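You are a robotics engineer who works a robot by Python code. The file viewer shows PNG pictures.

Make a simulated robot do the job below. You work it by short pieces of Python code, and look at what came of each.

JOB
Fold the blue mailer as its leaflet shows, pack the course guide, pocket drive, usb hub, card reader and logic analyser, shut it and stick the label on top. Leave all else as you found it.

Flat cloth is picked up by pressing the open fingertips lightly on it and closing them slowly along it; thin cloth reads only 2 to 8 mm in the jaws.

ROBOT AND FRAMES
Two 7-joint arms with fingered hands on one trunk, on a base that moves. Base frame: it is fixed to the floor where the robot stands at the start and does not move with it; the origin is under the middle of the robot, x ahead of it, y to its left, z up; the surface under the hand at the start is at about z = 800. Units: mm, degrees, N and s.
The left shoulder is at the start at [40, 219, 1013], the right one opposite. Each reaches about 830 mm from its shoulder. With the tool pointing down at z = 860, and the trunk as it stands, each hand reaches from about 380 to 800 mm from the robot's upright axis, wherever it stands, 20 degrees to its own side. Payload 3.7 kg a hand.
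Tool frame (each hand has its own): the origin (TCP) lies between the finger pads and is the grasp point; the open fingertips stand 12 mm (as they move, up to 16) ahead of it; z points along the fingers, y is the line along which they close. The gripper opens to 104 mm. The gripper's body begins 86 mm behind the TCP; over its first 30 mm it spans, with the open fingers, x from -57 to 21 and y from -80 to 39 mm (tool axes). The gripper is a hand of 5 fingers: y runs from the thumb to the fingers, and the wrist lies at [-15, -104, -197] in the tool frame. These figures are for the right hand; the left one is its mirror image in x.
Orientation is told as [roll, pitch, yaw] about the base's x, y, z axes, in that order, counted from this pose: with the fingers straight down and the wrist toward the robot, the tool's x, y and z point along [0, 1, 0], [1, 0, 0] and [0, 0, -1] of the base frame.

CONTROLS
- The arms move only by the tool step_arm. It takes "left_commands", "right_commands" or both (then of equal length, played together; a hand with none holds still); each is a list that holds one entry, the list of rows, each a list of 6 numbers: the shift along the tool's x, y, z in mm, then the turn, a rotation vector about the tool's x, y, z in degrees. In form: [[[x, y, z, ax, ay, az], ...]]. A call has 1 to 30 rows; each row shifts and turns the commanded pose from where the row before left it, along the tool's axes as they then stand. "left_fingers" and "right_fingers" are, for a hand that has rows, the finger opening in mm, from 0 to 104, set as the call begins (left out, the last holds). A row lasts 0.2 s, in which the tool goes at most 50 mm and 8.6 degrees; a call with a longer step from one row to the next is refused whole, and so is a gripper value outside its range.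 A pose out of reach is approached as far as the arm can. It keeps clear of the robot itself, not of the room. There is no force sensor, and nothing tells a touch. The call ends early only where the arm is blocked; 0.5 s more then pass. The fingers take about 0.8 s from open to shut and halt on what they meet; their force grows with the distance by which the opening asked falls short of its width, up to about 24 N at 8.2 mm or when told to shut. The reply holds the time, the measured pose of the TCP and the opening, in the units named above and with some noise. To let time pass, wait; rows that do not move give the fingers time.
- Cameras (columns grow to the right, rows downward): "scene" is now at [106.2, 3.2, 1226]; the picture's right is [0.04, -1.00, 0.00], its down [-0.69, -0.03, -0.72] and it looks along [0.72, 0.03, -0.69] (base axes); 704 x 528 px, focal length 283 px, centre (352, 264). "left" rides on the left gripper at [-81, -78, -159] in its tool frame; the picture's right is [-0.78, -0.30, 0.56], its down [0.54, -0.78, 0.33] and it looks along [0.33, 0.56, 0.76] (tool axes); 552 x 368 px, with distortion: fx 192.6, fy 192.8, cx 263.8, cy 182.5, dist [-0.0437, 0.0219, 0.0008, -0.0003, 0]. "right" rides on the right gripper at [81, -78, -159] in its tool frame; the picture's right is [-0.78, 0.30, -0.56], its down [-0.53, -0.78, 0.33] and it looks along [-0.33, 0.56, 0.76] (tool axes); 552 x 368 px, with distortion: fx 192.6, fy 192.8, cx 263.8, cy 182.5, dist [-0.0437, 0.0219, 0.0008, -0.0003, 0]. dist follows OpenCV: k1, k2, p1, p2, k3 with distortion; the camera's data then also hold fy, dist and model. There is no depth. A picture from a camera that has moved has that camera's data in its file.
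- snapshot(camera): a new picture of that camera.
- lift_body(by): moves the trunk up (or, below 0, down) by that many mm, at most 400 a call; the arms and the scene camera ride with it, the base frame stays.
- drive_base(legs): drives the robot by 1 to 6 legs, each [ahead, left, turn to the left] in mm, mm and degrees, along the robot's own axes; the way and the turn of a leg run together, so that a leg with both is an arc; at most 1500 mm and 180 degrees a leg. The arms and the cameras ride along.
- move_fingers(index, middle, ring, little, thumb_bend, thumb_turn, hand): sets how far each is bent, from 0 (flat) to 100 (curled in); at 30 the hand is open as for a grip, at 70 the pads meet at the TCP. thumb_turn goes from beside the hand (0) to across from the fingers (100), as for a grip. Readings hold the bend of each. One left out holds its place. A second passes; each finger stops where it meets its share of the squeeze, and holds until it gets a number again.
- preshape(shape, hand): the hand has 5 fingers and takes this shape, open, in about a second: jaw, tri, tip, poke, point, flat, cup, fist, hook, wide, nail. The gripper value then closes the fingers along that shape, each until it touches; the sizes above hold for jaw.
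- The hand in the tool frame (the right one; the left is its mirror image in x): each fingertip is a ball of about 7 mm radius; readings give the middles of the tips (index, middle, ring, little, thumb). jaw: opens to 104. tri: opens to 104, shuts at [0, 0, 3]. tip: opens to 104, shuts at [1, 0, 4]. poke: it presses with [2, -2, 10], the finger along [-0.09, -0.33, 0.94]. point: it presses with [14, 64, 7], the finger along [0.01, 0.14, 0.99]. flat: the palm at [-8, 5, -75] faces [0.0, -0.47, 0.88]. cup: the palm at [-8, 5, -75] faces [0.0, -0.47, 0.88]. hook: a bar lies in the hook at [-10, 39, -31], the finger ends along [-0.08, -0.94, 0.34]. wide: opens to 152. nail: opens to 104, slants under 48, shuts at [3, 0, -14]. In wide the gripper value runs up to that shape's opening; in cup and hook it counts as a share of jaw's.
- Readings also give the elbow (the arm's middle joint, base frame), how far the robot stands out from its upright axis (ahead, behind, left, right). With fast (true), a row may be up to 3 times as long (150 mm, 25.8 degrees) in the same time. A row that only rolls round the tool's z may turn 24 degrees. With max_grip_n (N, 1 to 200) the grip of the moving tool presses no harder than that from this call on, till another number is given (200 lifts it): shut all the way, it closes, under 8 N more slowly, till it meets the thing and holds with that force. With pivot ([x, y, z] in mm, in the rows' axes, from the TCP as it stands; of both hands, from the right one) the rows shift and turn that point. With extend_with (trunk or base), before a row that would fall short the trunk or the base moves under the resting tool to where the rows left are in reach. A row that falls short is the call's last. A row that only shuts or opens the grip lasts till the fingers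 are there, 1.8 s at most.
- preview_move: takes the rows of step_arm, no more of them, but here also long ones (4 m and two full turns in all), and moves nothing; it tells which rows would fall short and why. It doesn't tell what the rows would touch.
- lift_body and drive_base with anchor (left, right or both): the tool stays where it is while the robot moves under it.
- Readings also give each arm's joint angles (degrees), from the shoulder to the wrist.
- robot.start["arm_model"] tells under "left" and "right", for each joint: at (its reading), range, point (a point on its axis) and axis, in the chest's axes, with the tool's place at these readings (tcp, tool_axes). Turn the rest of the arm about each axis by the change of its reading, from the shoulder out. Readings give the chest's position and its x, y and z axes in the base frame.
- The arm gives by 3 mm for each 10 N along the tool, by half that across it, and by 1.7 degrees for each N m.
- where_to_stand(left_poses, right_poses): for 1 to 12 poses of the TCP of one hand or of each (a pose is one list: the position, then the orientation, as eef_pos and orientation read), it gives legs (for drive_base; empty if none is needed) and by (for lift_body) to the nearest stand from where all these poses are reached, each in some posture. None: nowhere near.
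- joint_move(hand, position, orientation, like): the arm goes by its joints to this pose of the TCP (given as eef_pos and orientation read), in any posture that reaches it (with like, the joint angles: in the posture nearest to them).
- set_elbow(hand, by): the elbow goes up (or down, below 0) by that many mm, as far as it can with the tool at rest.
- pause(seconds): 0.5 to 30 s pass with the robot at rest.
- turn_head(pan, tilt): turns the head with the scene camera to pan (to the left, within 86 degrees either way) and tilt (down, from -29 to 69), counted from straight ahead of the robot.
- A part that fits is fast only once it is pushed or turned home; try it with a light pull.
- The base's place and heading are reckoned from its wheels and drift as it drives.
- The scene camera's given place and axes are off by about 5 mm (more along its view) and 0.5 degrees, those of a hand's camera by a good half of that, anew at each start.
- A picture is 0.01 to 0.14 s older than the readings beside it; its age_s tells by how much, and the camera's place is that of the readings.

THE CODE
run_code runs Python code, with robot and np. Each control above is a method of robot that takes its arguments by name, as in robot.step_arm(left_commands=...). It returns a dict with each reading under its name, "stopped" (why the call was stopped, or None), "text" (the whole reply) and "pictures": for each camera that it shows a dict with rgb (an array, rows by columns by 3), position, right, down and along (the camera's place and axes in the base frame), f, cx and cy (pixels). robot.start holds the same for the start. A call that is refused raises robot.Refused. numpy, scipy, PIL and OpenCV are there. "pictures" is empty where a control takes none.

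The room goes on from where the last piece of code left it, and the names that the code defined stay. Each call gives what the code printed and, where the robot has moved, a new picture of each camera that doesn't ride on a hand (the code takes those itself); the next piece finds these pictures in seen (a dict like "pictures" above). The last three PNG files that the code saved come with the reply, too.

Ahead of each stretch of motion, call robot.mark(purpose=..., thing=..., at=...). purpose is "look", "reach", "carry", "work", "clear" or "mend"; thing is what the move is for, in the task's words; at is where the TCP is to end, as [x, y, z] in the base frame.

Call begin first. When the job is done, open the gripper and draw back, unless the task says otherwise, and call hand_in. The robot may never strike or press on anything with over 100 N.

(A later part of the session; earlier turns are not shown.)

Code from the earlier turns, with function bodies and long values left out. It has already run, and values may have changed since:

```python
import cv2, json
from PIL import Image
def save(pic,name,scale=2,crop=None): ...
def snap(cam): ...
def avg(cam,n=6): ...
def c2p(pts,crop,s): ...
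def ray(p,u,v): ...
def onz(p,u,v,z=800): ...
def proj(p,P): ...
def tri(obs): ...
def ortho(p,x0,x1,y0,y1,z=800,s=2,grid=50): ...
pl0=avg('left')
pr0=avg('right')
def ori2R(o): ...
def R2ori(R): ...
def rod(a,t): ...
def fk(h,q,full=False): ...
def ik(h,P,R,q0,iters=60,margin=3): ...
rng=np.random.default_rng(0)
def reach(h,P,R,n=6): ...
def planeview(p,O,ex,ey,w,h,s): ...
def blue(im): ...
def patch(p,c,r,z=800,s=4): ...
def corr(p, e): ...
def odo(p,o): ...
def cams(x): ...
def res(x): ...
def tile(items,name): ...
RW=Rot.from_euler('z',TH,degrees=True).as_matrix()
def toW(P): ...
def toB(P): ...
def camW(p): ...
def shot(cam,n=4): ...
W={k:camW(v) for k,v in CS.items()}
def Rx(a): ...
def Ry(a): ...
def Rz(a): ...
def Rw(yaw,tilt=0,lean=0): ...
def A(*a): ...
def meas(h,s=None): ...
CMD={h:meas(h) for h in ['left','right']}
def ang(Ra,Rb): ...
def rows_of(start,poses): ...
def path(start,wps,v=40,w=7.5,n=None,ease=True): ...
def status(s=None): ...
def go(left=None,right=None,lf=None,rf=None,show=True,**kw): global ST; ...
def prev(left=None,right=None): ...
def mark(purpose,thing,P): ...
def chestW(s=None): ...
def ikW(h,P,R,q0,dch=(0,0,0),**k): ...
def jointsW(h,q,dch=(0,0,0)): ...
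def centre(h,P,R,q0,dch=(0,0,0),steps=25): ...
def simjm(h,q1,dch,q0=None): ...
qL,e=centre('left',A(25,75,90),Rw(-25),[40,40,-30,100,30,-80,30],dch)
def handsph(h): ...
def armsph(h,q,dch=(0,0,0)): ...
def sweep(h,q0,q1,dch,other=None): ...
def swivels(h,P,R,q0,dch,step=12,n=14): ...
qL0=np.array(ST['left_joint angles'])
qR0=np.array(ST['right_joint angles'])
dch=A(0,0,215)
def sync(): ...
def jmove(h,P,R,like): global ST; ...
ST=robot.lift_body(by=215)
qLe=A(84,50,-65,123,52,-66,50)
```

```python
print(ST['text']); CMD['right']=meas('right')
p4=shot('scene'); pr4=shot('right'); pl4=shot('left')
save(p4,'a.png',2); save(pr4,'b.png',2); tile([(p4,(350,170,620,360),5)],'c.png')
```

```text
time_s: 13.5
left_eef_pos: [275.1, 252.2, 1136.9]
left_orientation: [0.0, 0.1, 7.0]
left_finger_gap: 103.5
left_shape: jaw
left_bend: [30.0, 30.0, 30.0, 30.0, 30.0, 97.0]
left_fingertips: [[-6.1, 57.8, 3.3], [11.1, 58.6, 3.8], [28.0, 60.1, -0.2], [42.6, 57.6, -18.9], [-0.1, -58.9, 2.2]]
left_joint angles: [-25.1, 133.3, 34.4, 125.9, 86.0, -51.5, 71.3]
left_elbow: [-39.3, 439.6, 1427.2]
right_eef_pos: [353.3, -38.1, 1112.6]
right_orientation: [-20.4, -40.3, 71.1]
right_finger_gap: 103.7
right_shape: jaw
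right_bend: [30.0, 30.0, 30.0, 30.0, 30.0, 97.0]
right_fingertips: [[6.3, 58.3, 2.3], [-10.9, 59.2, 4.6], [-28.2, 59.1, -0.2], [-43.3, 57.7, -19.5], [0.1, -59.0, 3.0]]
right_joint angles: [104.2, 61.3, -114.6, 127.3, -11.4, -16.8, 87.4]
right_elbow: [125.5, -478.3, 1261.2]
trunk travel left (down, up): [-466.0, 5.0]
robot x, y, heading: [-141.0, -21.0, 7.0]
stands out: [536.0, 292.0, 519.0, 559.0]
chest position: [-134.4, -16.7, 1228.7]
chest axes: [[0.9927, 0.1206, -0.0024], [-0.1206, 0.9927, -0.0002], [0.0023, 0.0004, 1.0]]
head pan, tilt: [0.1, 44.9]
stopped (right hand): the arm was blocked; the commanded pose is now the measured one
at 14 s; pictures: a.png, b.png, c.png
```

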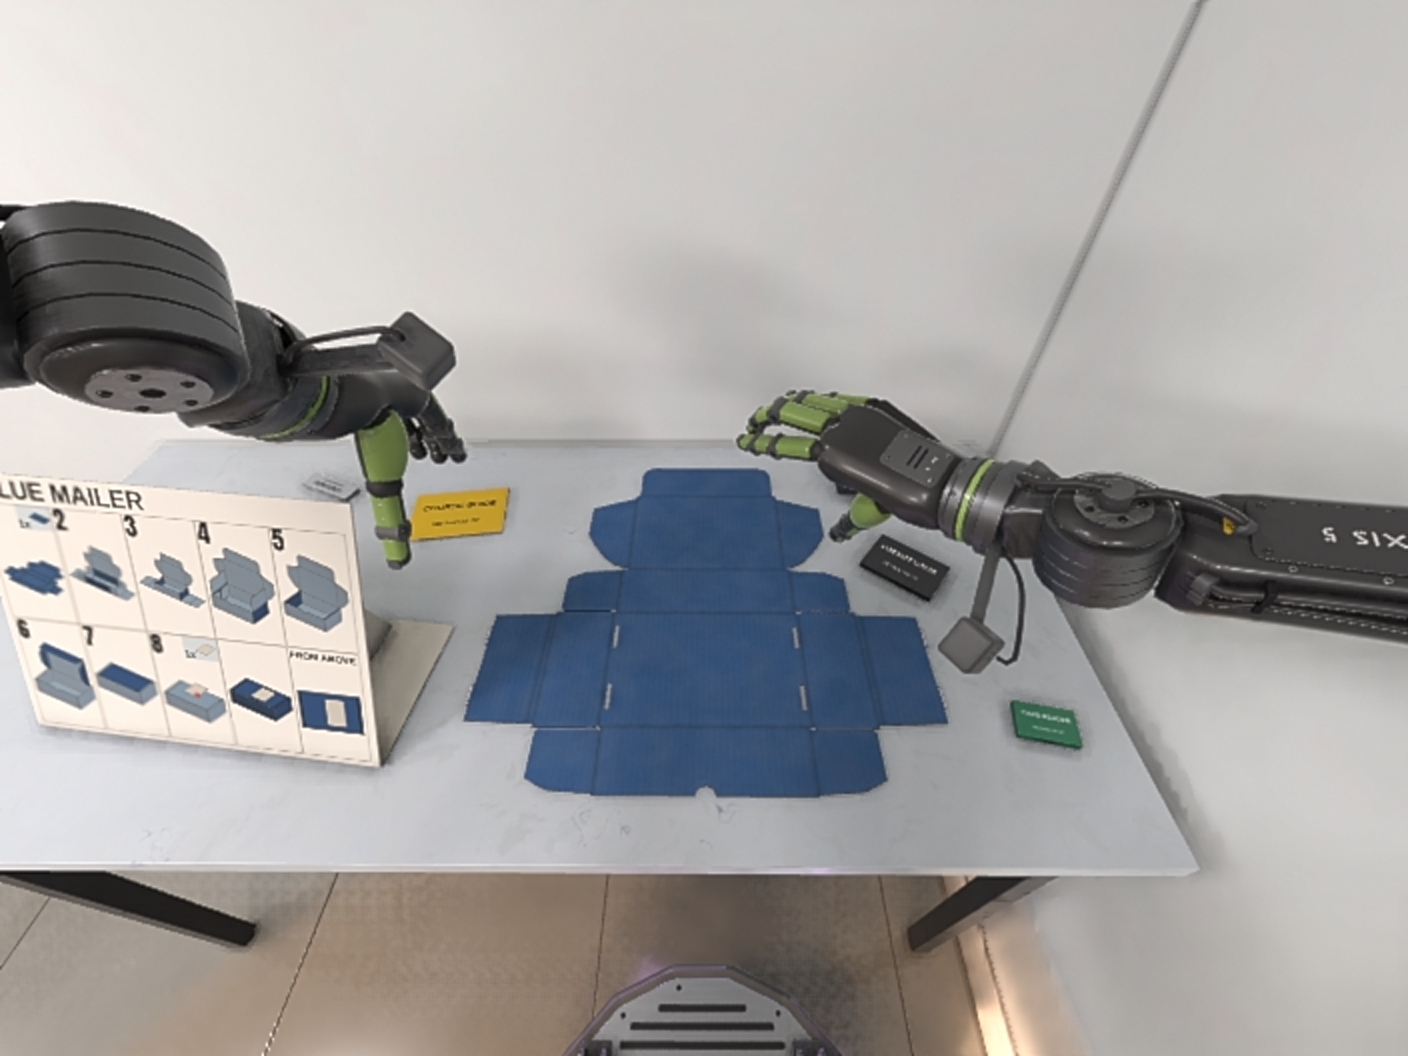

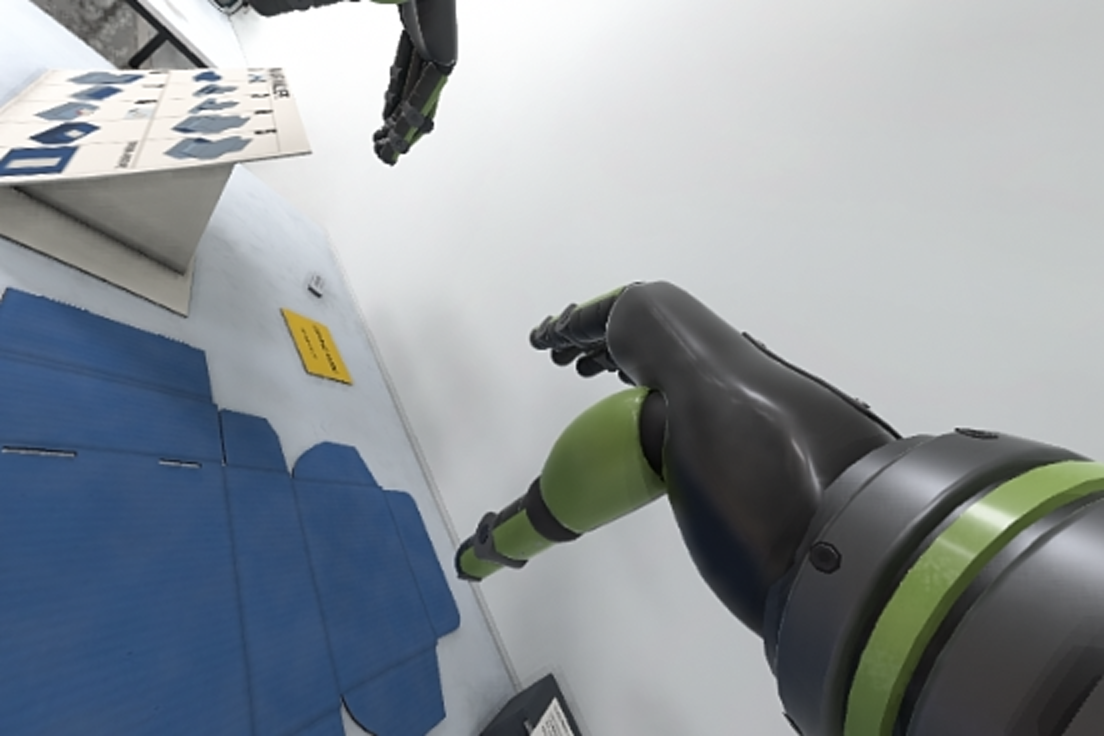

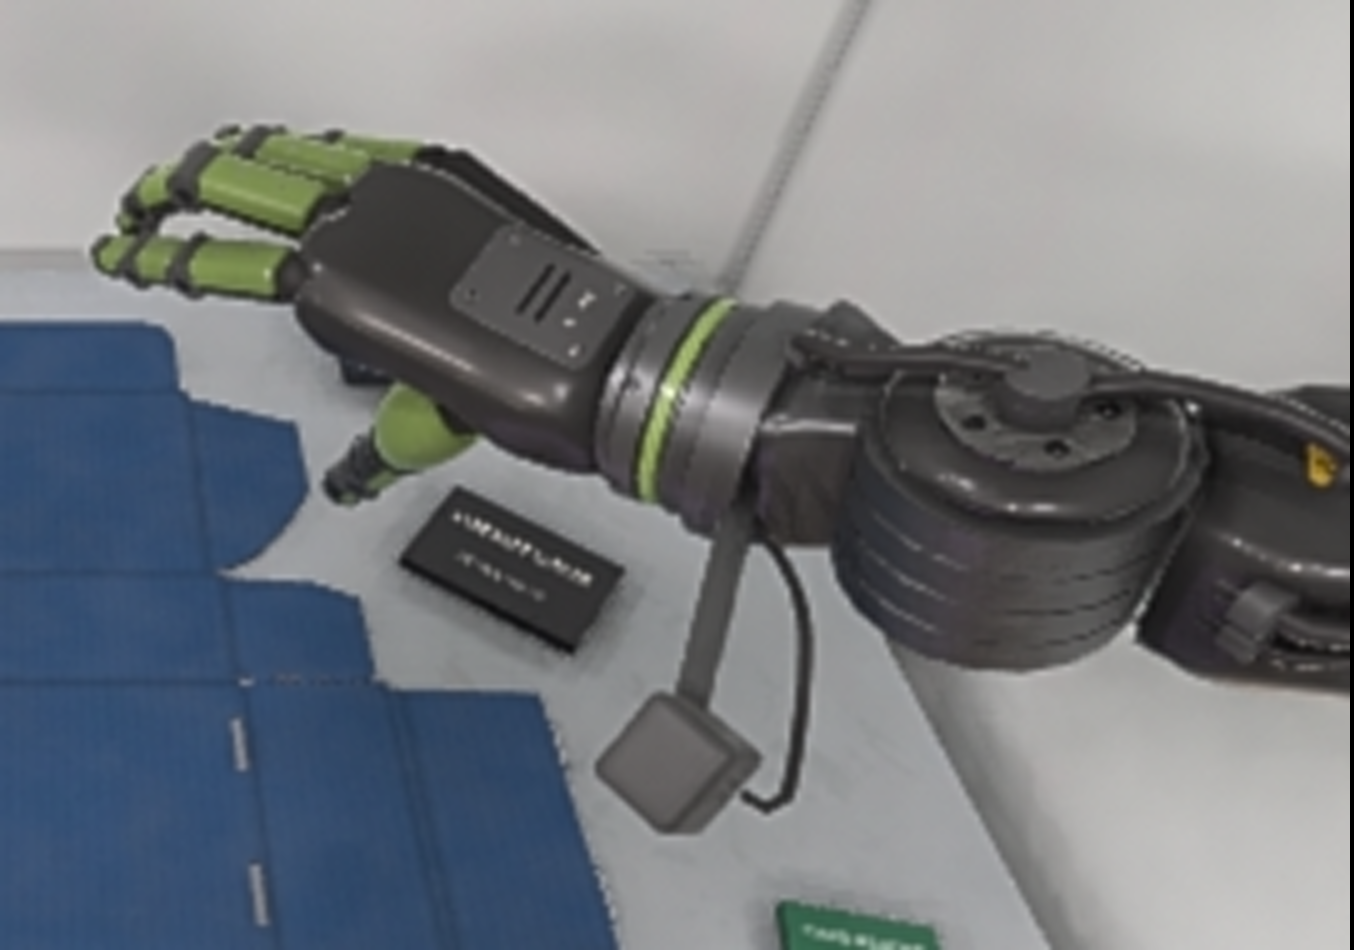

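```python
def plane_of(p,a,b):
    n=np.cross(ray(p,*a),ray(p,*b)); n/=np.linalg.norm(n); return n,n@p['position']
pls=[plane_of(W['p0'],(595,2),(528,152)),plane_of(W['p3'],(600,1),(537,140)),plane_of(p4,(600,1),(497,226)),plane_of(W['pr0'],(551,22),(345,141)),plane_of(W['pr2'],(551,47),(355,148))]
Am=np.array([n[:2] for n,d in pls]); 
for z in [100,300]:
    print(z,np.linalg.lstsq(Am,np.array([d-n[2]*z for n,d in pls]),rcond=None)[0])
print('table corner',onz(p4,598,434,0),onz(W['p3'],692,393,0),onz(p4,533,295,0),'front edge',onz(p4,300,431,0),'left back',onz(p4,80,222,0))
print('floor/wall',onz(p4,487,500,-801),onz(W['p3'],505,470,-801))
```

```text
100 [ 485.58 -551.31]
300 [ 489.43 -553.01]
table corner [-224.15 -488.42    0.  ] [-225.07 -491.04   -0.  ] [ 126.37 -514.86    0.  ] front edge [-221.4   105.65    0.  ] left back [ 459.85 1009.37    0.  ]
floor/wall [-260.2  -529.57 -801.  ] [-196.61 -540.93 -801.  ]
at 14 s; pictures: none, as the robot has not moved
```

```python
mark('mend','right elbow clear of the wall',meas('right')[0]+A(0,60,0))
ST=robot.drive_base(legs=[[0,60,0]]); sync(); print(ST['robot x, y, heading'],ST['stopped'])
Pe=A(20,165,375); Re=Rw(-25,25)
qLe,e=ikW('left',Pe,Re,qLe); sw=sweep('left',np.array(ST['left_joint angles']),qLe,A(0,0,0),armsph('right',ST['right_joint angles'])); print(qLe,e,sw)
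if sw[0]>45 and sw[3]>60:
    mark('reach','blue mailer',Pe); jmove('left',Pe,Re,qLe)
status(); print(ST['stands out'])
p5=shot('scene'); Image.fromarray(ortho(p5,-200,420,-320,320,z=3,s=2,grid=20)).save('a.png')
```

```text
[-144.8, 43.8, 7.0] None
[ 83.78  49.09 -65.46 122.81  50.91 -66.69  51.  ] 0.06593061579475444 [ 59. 156. 302. 112.]
left P [ 20.8 165.3 374.8] err [ 0.8  0.3 -0.2] rot err [ 0.1 -0.  -0. ] gap 103.5 jaw elbow [-232.  511.  409.] q [82.9, 49.4, -63.7, 123.1, 51.4, -67.4, 50.2]
    tips(tool) [[-6.1, 57.8, 3.3], [11.1, 58.6, 3.8], [28.0, 60.1, -0.2], [42.6, 57.6, -18.9], [-0.1, -58.9, 2.2]]
    index [ 66.9 137.  396.2] middle [ 75.  152.2 396.1] thumb [-26.8 187.4 347.9]
right P [ -8.2 -18.  312.1] err [-0.4 -4.3 -0.8] rot err [ 0.2 -0.1 -0.3] gap 103.7 jaw elbow [-287. -426.  462.] q [104.2, 61.4, -114.4, 127.4, -10.9, -16.8, 86.8]
    tips(tool) [[6.3, 58.3, 2.3], [-10.9, 59.2, 4.6], [-28.2, 59.1, -0.2], [-43.3, 57.7, -19.5], [0.1, -59.0, 3.0]]
    index [  7.8  26.9 346.5] middle [ 22.2  17.9 350. ] thumb [-26.1 -57.2 271.8]
t 19.8 stopped None chest [-489.6   63.1  426.3]
[583.0, 293.0, 520.0, 560.0]
at 20 s; pictures: scene, a.png
```

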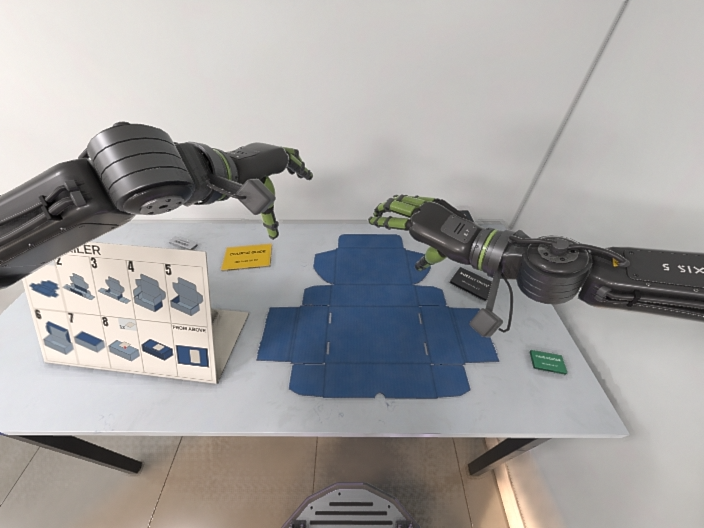

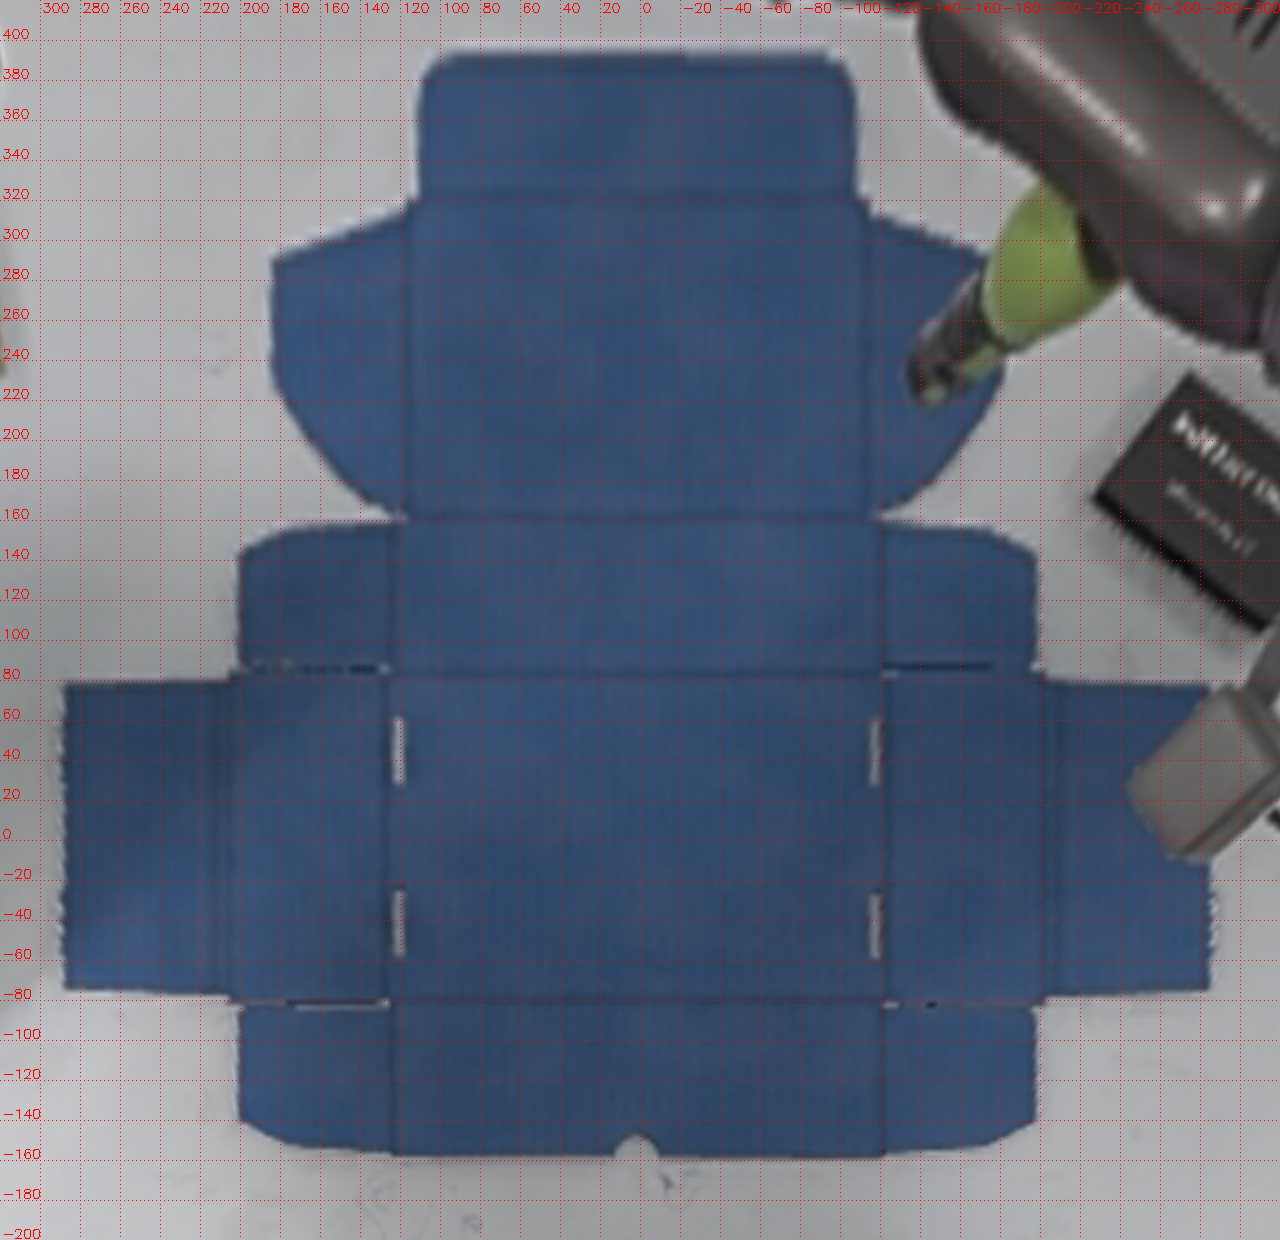

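```python
OW=toB(A(1.2,1.2,0)); sync()
mark('reach','front wall of the blue mailer',(-165,-60,60))
ST=robot.preshape(shape='nail',hand='right'); sync(); status()
pL=path(CMD['left'],[(A(25,100,150),Rw(-30,5)),(A(25,65,35),Rw(-30))])
pR=path(CMD['right'],[(A(-70,-50,170),Rw(20,25)),(A(-160,-55,55),Rw(0,20))])
n=max(len(pL),len(pR))
pL=path(CMD['left'],[(A(25,100,150),Rw(-30,5)),(A(25,65,35),Rw(-30))],n=n)
pR=path(CMD['right'],[(A(-70,-50,170),Rw(20,25)),(A(-160,-55,55),Rw(0,20))],n=n)
print(n); o=prev(pL,pR)
def sph(h,pose):
    s=handsph(h); return s[:,:3]@pose[1].T+pose[0],s[:,3]
def hh(pL,pR):
    n=max(len(pL),len(pR)); out=[]
    for i in range(n):
        a,ra=sph('left',pL[min(i,len(pL)-1)]); b,rb=sph('right',pR[min(i,len(pR)-1)])
        out.append((np.linalg.norm(a[:,None]-b[None],axis=2)-ra[:,None]-rb[None]).min())
    return np.round(out)
print(hh(pL,pR))
```

```text
left P [ 19.7 164.2 374.8] err [0. 0. 0.] rot err [0. 0. 0.] gap 103.5 jaw elbow [-233.  509.  409.] q [82.9, 49.4, -63.7, 123.1, 51.4, -67.4, 50.2]
    tips(tool) [[-6.1, 57.8, 3.3], [11.1, 58.6, 3.8], [28.0, 60.1, -0.2], [42.6, 57.6, -18.9], [-0.1, -58.9, 2.2]]
    index [ 65.8 135.9 396.2] middle [ 73.9 151.1 396.1] thumb [-27.9 186.3 347.9]
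right P [ -9.4 -19.2 312.2] err [0. 0. 0.] rot err [0. 0. 0.] gap 97.6 nail elbow [-288. -427.  462.] q [104.2, 61.4, -114.4, 127.4, -10.9, -16.8, 86.8]
    tips(tool) [[-0.1, 58.3, 2.6], [-9.0, -3.8, -41.4], [-24.5, -8.8, -50.6], [-36.4, -8.9, -56.5], [0.1, -59.0, 3.0]]
    index [ 11.5  21.9 348.1] middle [-27.9 -43.6 341.7] thumb [-27.3 -58.4 271.9]
t 20.7 stopped None chest [-490.8   61.8  426.3]
10
every row is in reach
left fingertips at the last pose, as now bent (base frame): [[420.0, 77.0, 833.0], [428.0, 93.0, 832.0], [436.0, 108.0, 836.0], [439.0, 123.0, 855.0], [315.0, 129.0, 834.0]]
right fingertips at the last pose, as now bent (base frame): [[255.0, -27.0, 876.0], [182.0, -45.0, 899.0], [178.0, -62.0, 904.0], [176.0, -73.0, 910.0], [145.0, -40.0, 835.0]]
[113. 109. 108. 110. 113. 107.  94.  85.  83.  86.]
at 21 s; pictures: scene
```

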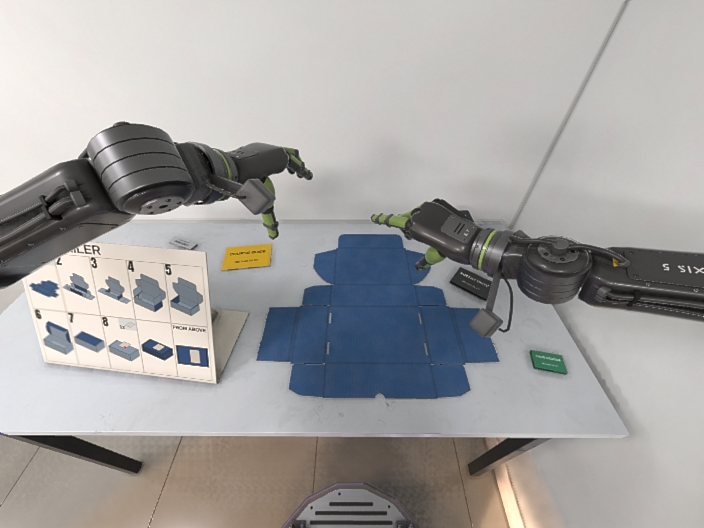

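```python
go(pL,pR,lf=70,rf=40)
def look(crop=None,s=3):
    global ps,pl,pr
    ps=shot('scene'); pl=shot('left'); pr=shot('right')
    save(ps,'a.png',s,crop or (170,130,590,450)); save(pl,'b.png',2); save(pr,'c.png',2)
look()
```

```text
left P [28.4 63.1 37.2] err [ 3.4 -1.9  2.2] rot err [-0.2  0.3 -0.2] gap 71.9 jaw elbow [-188.  386.  280.] q [60.3, 22.9, -84.6, 88.4, 37.4, -54.2, 45.5]
    tips(tool) [[-6.3, 42.2, 3.9], [11.4, 41.5, 4.1], [27.4, 43.2, 0.3], [43.0, 44.7, -12.8], [0.1, -42.2, 2.5]]
    index [61.6 36.4 33.2] middle [70.  52.1 32.9] thumb [-8.  84.5 34.8]
right P [-160.3  -53.4   58.5] err [-0.3  1.6  3.5] rot err [0.2 0.  0.1] gap 41.5 nail elbow [-230. -333.  285.] q [59.6, 37.3, -122.0, 136.3, -17.0, -101.5, 112.7]
    tips(tool) [[1.1, 27.1, -13.7], [-9.2, -4.3, -46.7], [-24.6, -7.2, -55.2], [-36.8, -7.9, -62.0], [1.4, -28.6, -15.4]]
    index [-139.5  -52.3   80.6] middle [-180.3  -62.8  100.9] thumb [-192.4  -52.1   63.2]
t 26.2 stopped None chest [-490.4   61.5  427.9]
at 26 s; pictures: scene, a.png, b.png, c.png
```

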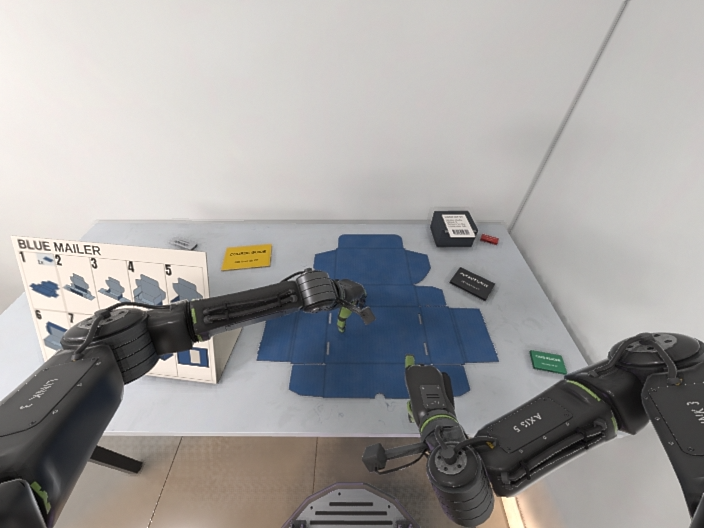

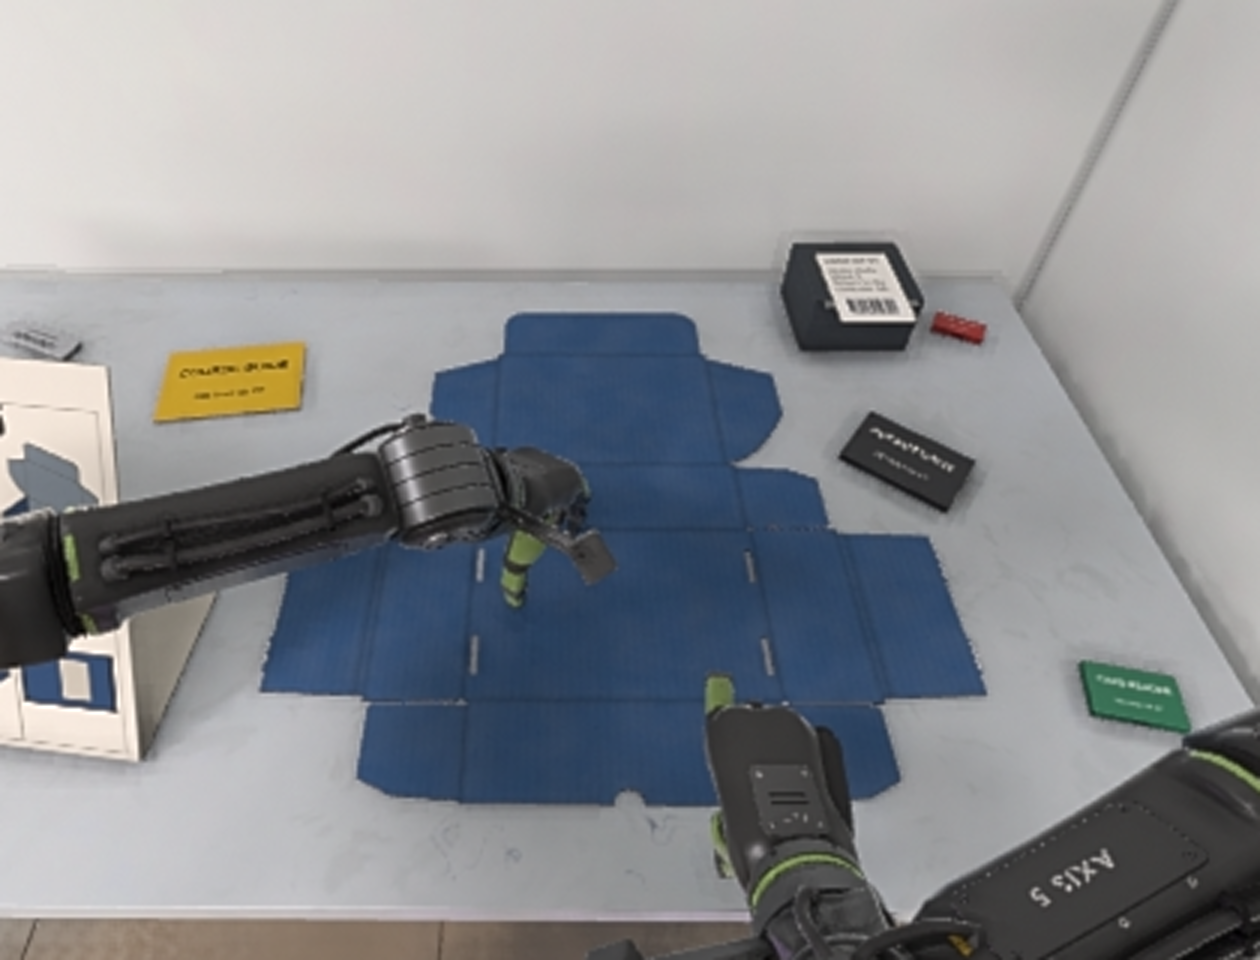

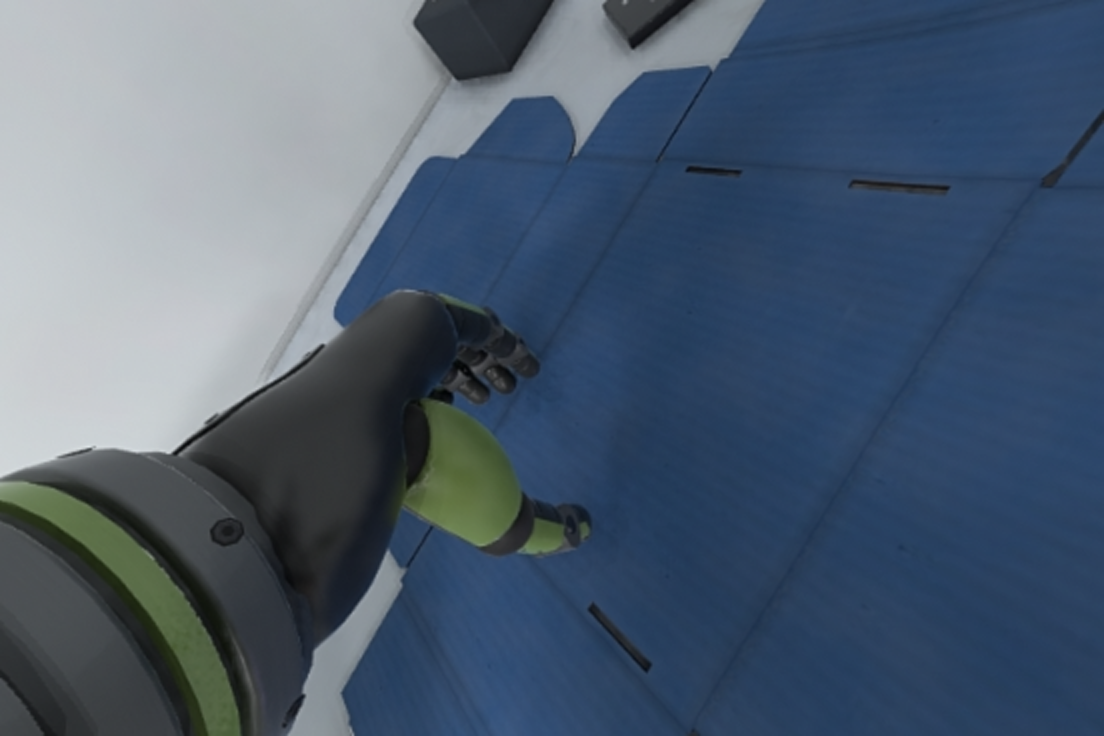

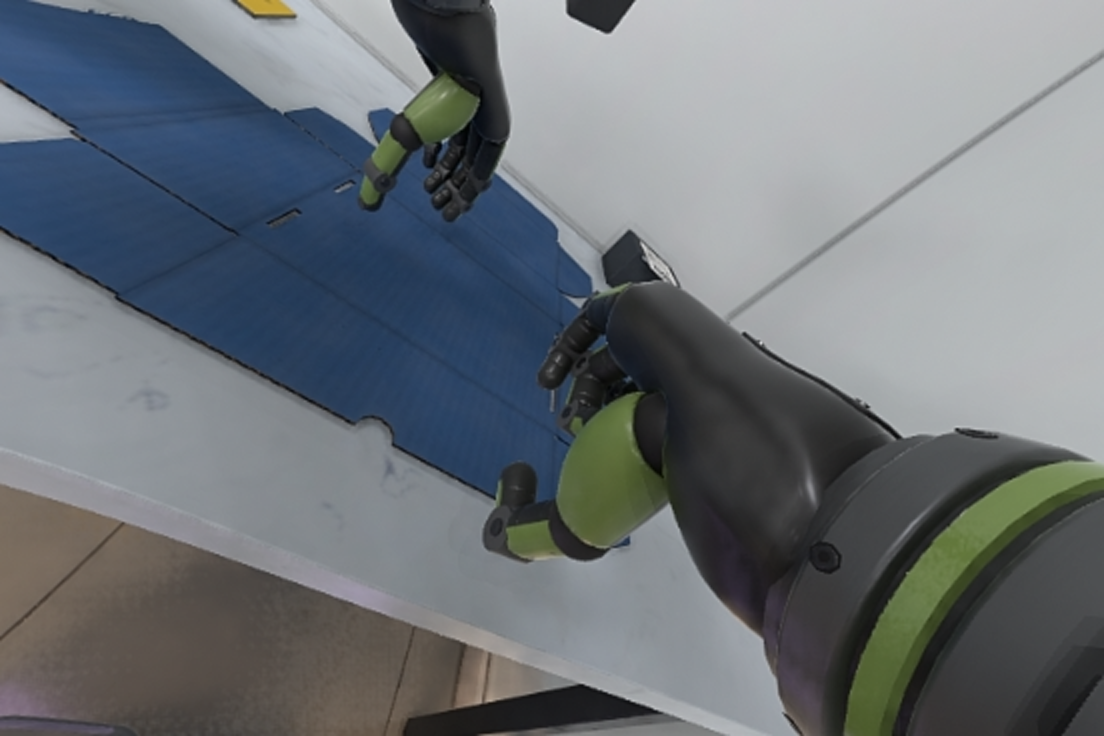

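```python
def profile(p,h,x0=1,y=(-90,70),z=(-90,30),s=7,mark_=True):
    P,R=meas(h); ey_=R[:,1]; ez=R[:,2]
    im=planeview(p,P+R@A(x0,y[0],z[0]),ey_,ez,y[1]-y[0],z[1]-z[0],s)
    for yy in range(y[0],y[1],10):
        im[::4,int((yy-y[0])*s)]=(255,0,0); cv2.putText(im,str(yy),(int((yy-y[0])*s)+2,12),0,.45,(255,255,0),1)
    for zz in range(z[0],z[1],10):
        im[int((zz-z[0])*s),::4]=(255,0,0); cv2.putText(im,str(zz),(2,int((zz-z[0])*s)-2),0,.45,(255,255,0),1)
    for t_ in np.array(ST[h+'_fingertips'])[[0,4]]: cv2.circle(im,(int((t_[1]-y[0])*s),int((t_[2]-z[0])*s)),7*s,(0,255,255),1)
    return im
Image.fromarray(profile(pr,'right')).save('a.png')
print(pr['position'],meas('right')[0]+meas('right')[1]@A(81,-78,-159))
tile([(pr,(225,135,335,295),7)],'b.png')
print(ST['right_bend'])
```

```text
[-289.6    23.53  180.96] [-288.11   26.93  181.5 ]
[65.0, 93.0, 95.0, 96.0, 43.0, 100.0]
at 26 s; pictures: a.png, b.png
```

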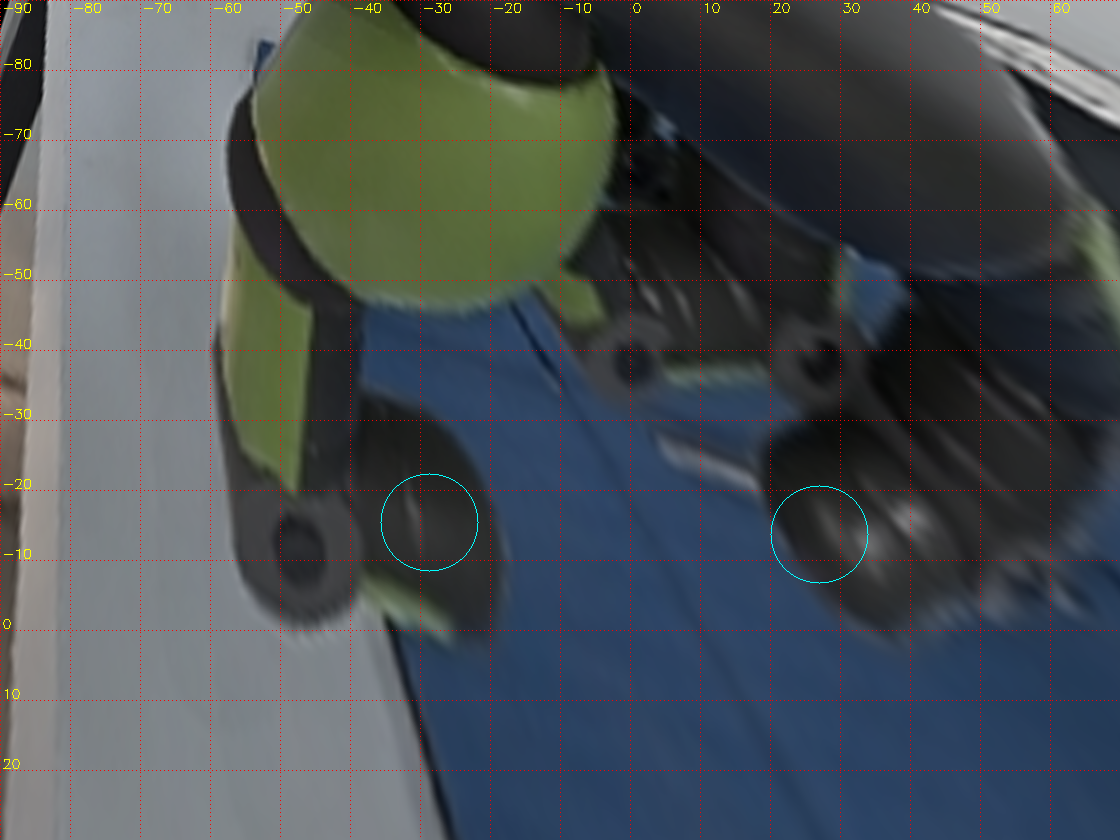

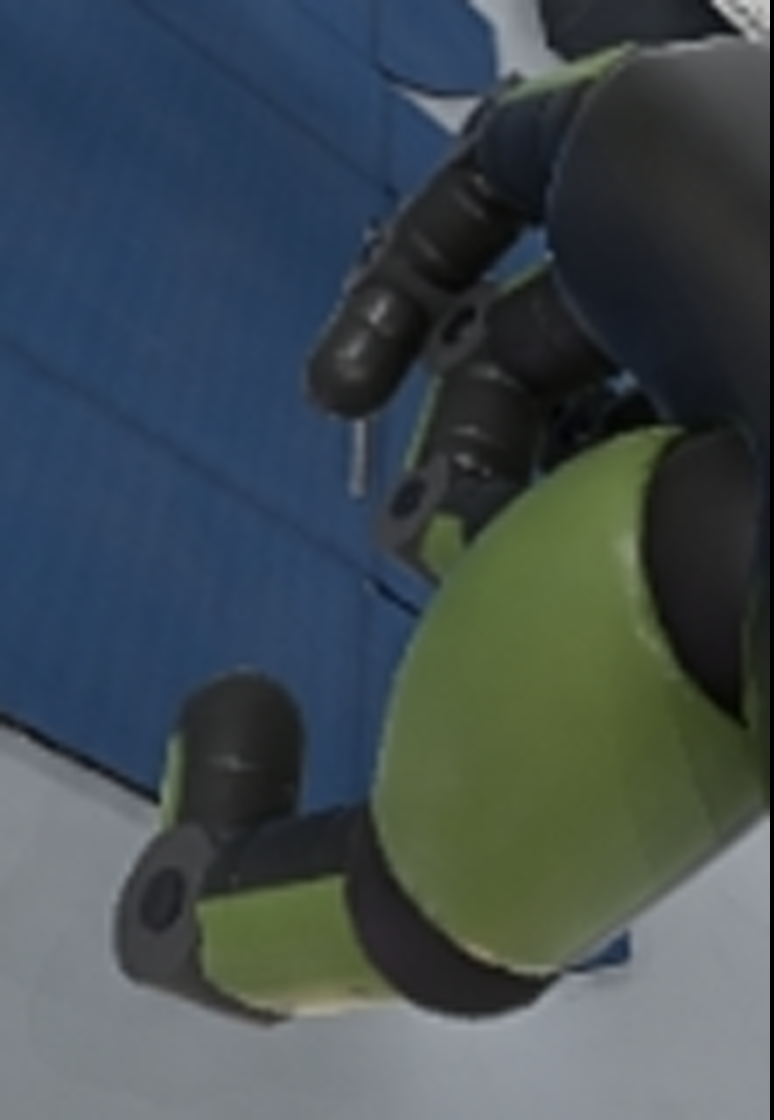

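```python
for h in ['left','right']: CMD[h]=(meas(h)[0],CMD[h][1])
def tip(h,i): return np.array(ST[h+'_fingertips'][i])
def at(pt,R,off): return (np.array(pt,float)-R@off,R)
TH_R=tip('right',4); Rs=Rw(0,8)
mark('reach','front wall of the blue mailer',at((-170,-55,12),Rs,TH_R)[0])
pR=path(CMD['right'],[at((-171,-55,24),Rs,TH_R)+(20,),at((-170,-55,13),Rs,TH_R)+(6,)])
pL=path(CMD['left'],[(A(25,65,15),Rw(-30))],n=len(pR))
go(pL,pR)
```

```text
left P [20.8 65.5 13.1] err [-4.2  0.5 -1.9] rot err [-0.2  0.2 -0.2] gap 71.9 jaw elbow [-201.  387.  268.] q [57.8, 22.9, -85.1, 87.3, 34.7, -52.2, 46.1]
    tips(tool) [[-6.3, 42.2, 3.9], [11.4, 41.5, 4.1], [27.4, 43.2, 0.3], [43.0, 44.7, -12.8], [0.1, -42.2, 2.5]]
    index [54.1 38.7  9.2] middle [62.4 54.4  8.9] thumb [-15.6  86.8  10.7]
right P [-142.1  -55.7    0.2] err [-2.6  0.7 -1.5] rot err [ 0.3  0.1 -0. ] gap 41.2 nail elbow [-229. -339.  293.] q [60.9, 38.4, -118.2, 125.6, -2.4, -84.4, 112.2]
    tips(tool) [[1.1, 27.1, -13.7], [-9.2, -4.3, -46.7], [-24.6, -7.2, -55.2], [-36.8, -7.9, -62.0], [1.4, -28.6, -15.4]]
    index [-117.1  -54.7   17.5] middle [-152.8  -65.1   45.8] thumb [-172.5  -54.3   11.5]
t 27.9 stopped None chest [-490.4   61.5  427.5]
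at 28 s; pictures: scene
```

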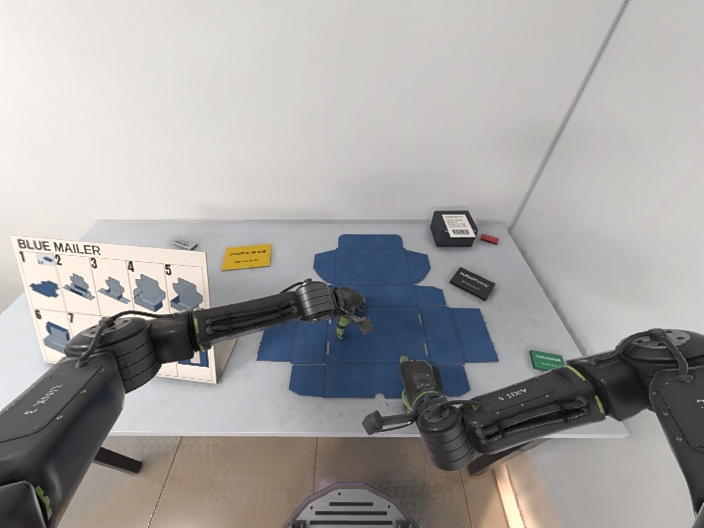

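```python
def camM(p):
    C=np.array([p['right'],p['down'],p['along']]).T; U,_,Vt=np.linalg.svd(C); return U@Vt
CT={}
for h,p in (('left',pl0),('right',pr0)):
    P=np.array(robot.start[h+'_eef_pos']); R=ori2R(robot.start[h+'_orientation'])
    CT[h]=(R.T@(p['position']-P),R.T@camM(p))
print(CT)
def cur(h,n=3):
    Ps=[]
    for i in range(n):
        p=snap(h); R=camM(p)@CT[h][1].T; Ps.append(p['position']-R@CT[h][0])
    return toW(np.mean(Ps,0)),RW.T@R
def cmdpos(h):
    R=CMD[h][1]; out=[]
    for d in rng.uniform(-1,1,(4,3)):
        o=robot.preview_move(**{h+'_commands':[[[*map(float,d),0.,0.,0.]]]})
        T_=toW(o[h+' fingertips at the last pose, as now bent (base frame)'])
        out.append((T_-np.array(ST[h+'_fingertips'])@R.T).mean(0)-R@d)
    return np.mean(out,0)
for h in ['left','right']: print(h,'mine',CMD[h][0],'robot cmd',cmdpos(h),'now',cur(h)[0],'last reading',meas(h)[0])
look()
```

```text
{'left': (array([ -81.79,  -78.82, -159.31]), array([[-0.78,  0.54,  0.33],
       [-0.3 , -0.78,  0.56],
       [ 0.56,  0.33,  0.76]])), 'right': (array([  81. ,  -77.9, -159. ]), array([[-0.78, -0.53, -0.33],
       [ 0.3 , -0.78,  0.55],
       [-0.56,  0.33,  0.76]]))}
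left mine [25. 65. 15.] robot cmd [20.72 66.   13.39] now [21.32 66.79 12.84] last reading [20.81 65.45 13.1 ]
right mine [-139.54  -56.4     1.73] robot cmd [-139.73  -57.1    -0.16] now [-141.56  -55.74    0.07] last reading [-142.1   -55.68    0.2 ]
at 28 s; pictures: scene, a.png, b.png, c.png
```

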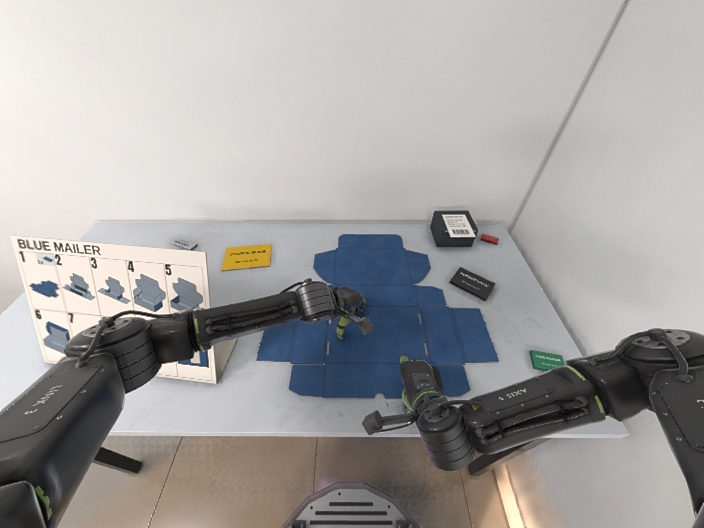

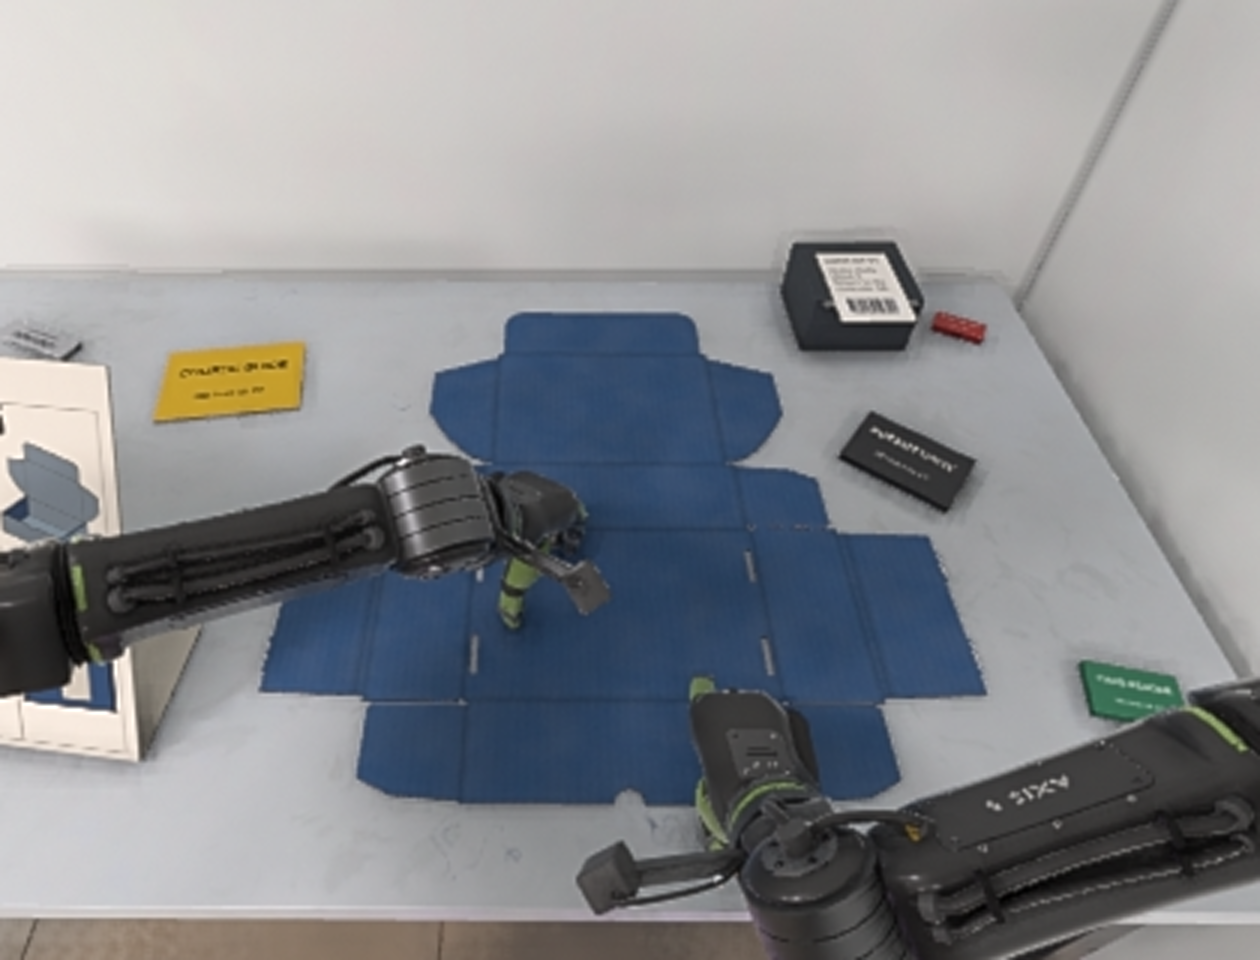

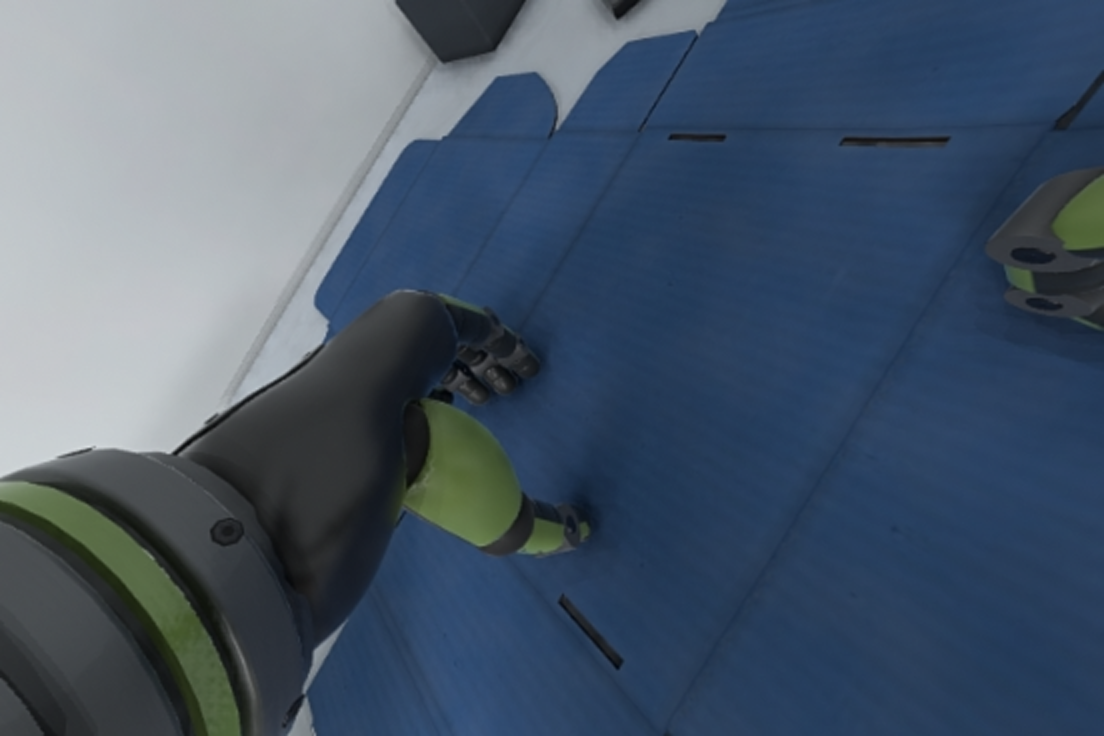

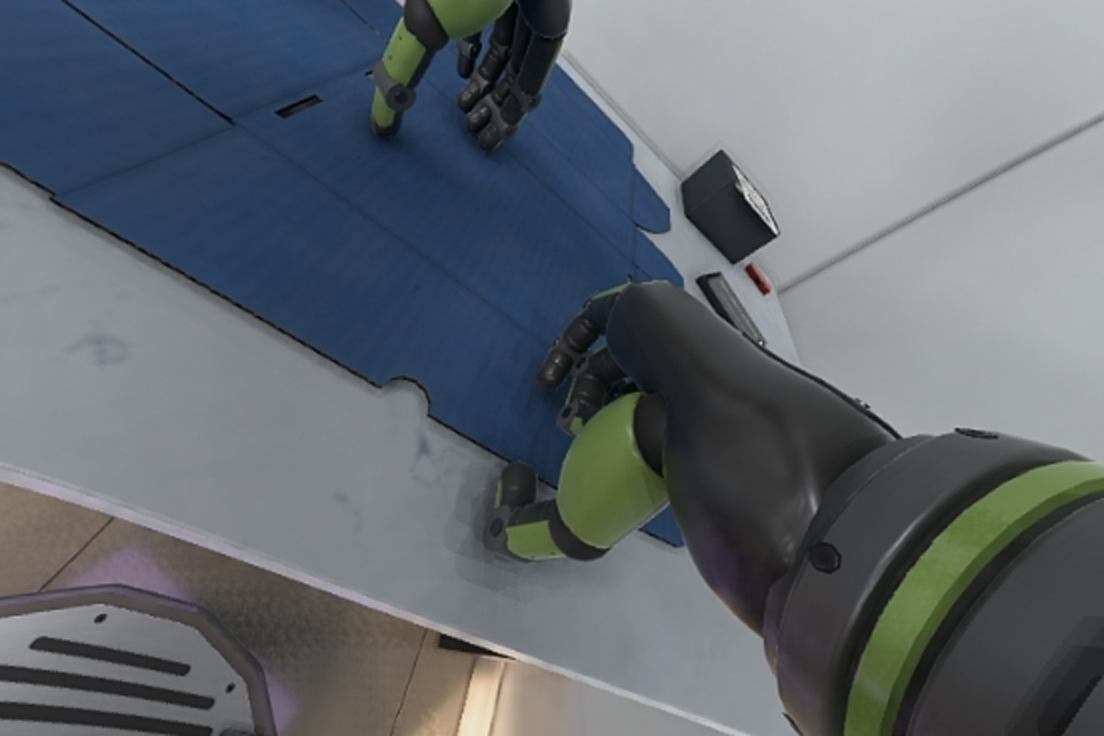

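```python
def resync(hs=('left','right')):
    for h in hs: CMD[h]=(cmdpos(h),CMD[h][1])
resync()
def rel(h,d,n=2): 
    P,R=CMD[h]; return [(P+np.array(d,float)*(i+1)/n,R) for i in range(n)]
go(rel('left',(0,0,-4)),rel('right',(1.5,0,-3.5)))
for h in ['left','right']: print(h,'now',cur(h)[0]-CMD[h][0])
```

```text
left P [21.1 65.3 13.1] err [ 0.3 -0.8  3.8] rot err [-0.4  0.  -0.3] gap 69.7 jaw elbow [-199.  386.  266.] q [57.6, 22.8, -85.0, 87.0, 34.6, -51.7, 46.0]
    tips(tool) [[-5.8, 41.0, 3.6], [11.2, 41.2, 3.0], [27.4, 43.2, 0.3], [43.0, 44.7, -12.8], [0.1, -42.2, 2.5]]
    index [53.6 39.6  9.7] middle [62.3 54.2 10.2] thumb [-15.3  86.6  10.5]
right P [-138.7  -56.4   -3.4] err [-0.4  0.6  0.3] rot err [ 0.3  0.1 -0. ] gap 41.2 nail elbow [-229. -339.  293.] q [60.7, 38.4, -118.1, 124.6, -2.5, -83.5, 112.2]
    tips(tool) [[1.1, 27.1, -13.7], [-9.2, -4.3, -46.7], [-24.6, -7.2, -55.2], [-36.8, -7.9, -62.0], [1.4, -28.6, -15.4]]
    index [-113.7  -55.4   13.9] middle [-149.3  -65.8   42.2] thumb [-169.1  -55.1    7.9]
t 28.8 stopped None chest [-491.3   61.2  427. ]
left now [1.64 0.31 3.26]
right now [-0.53 -0.14  0.96]
at 29 s; pictures: scene
```

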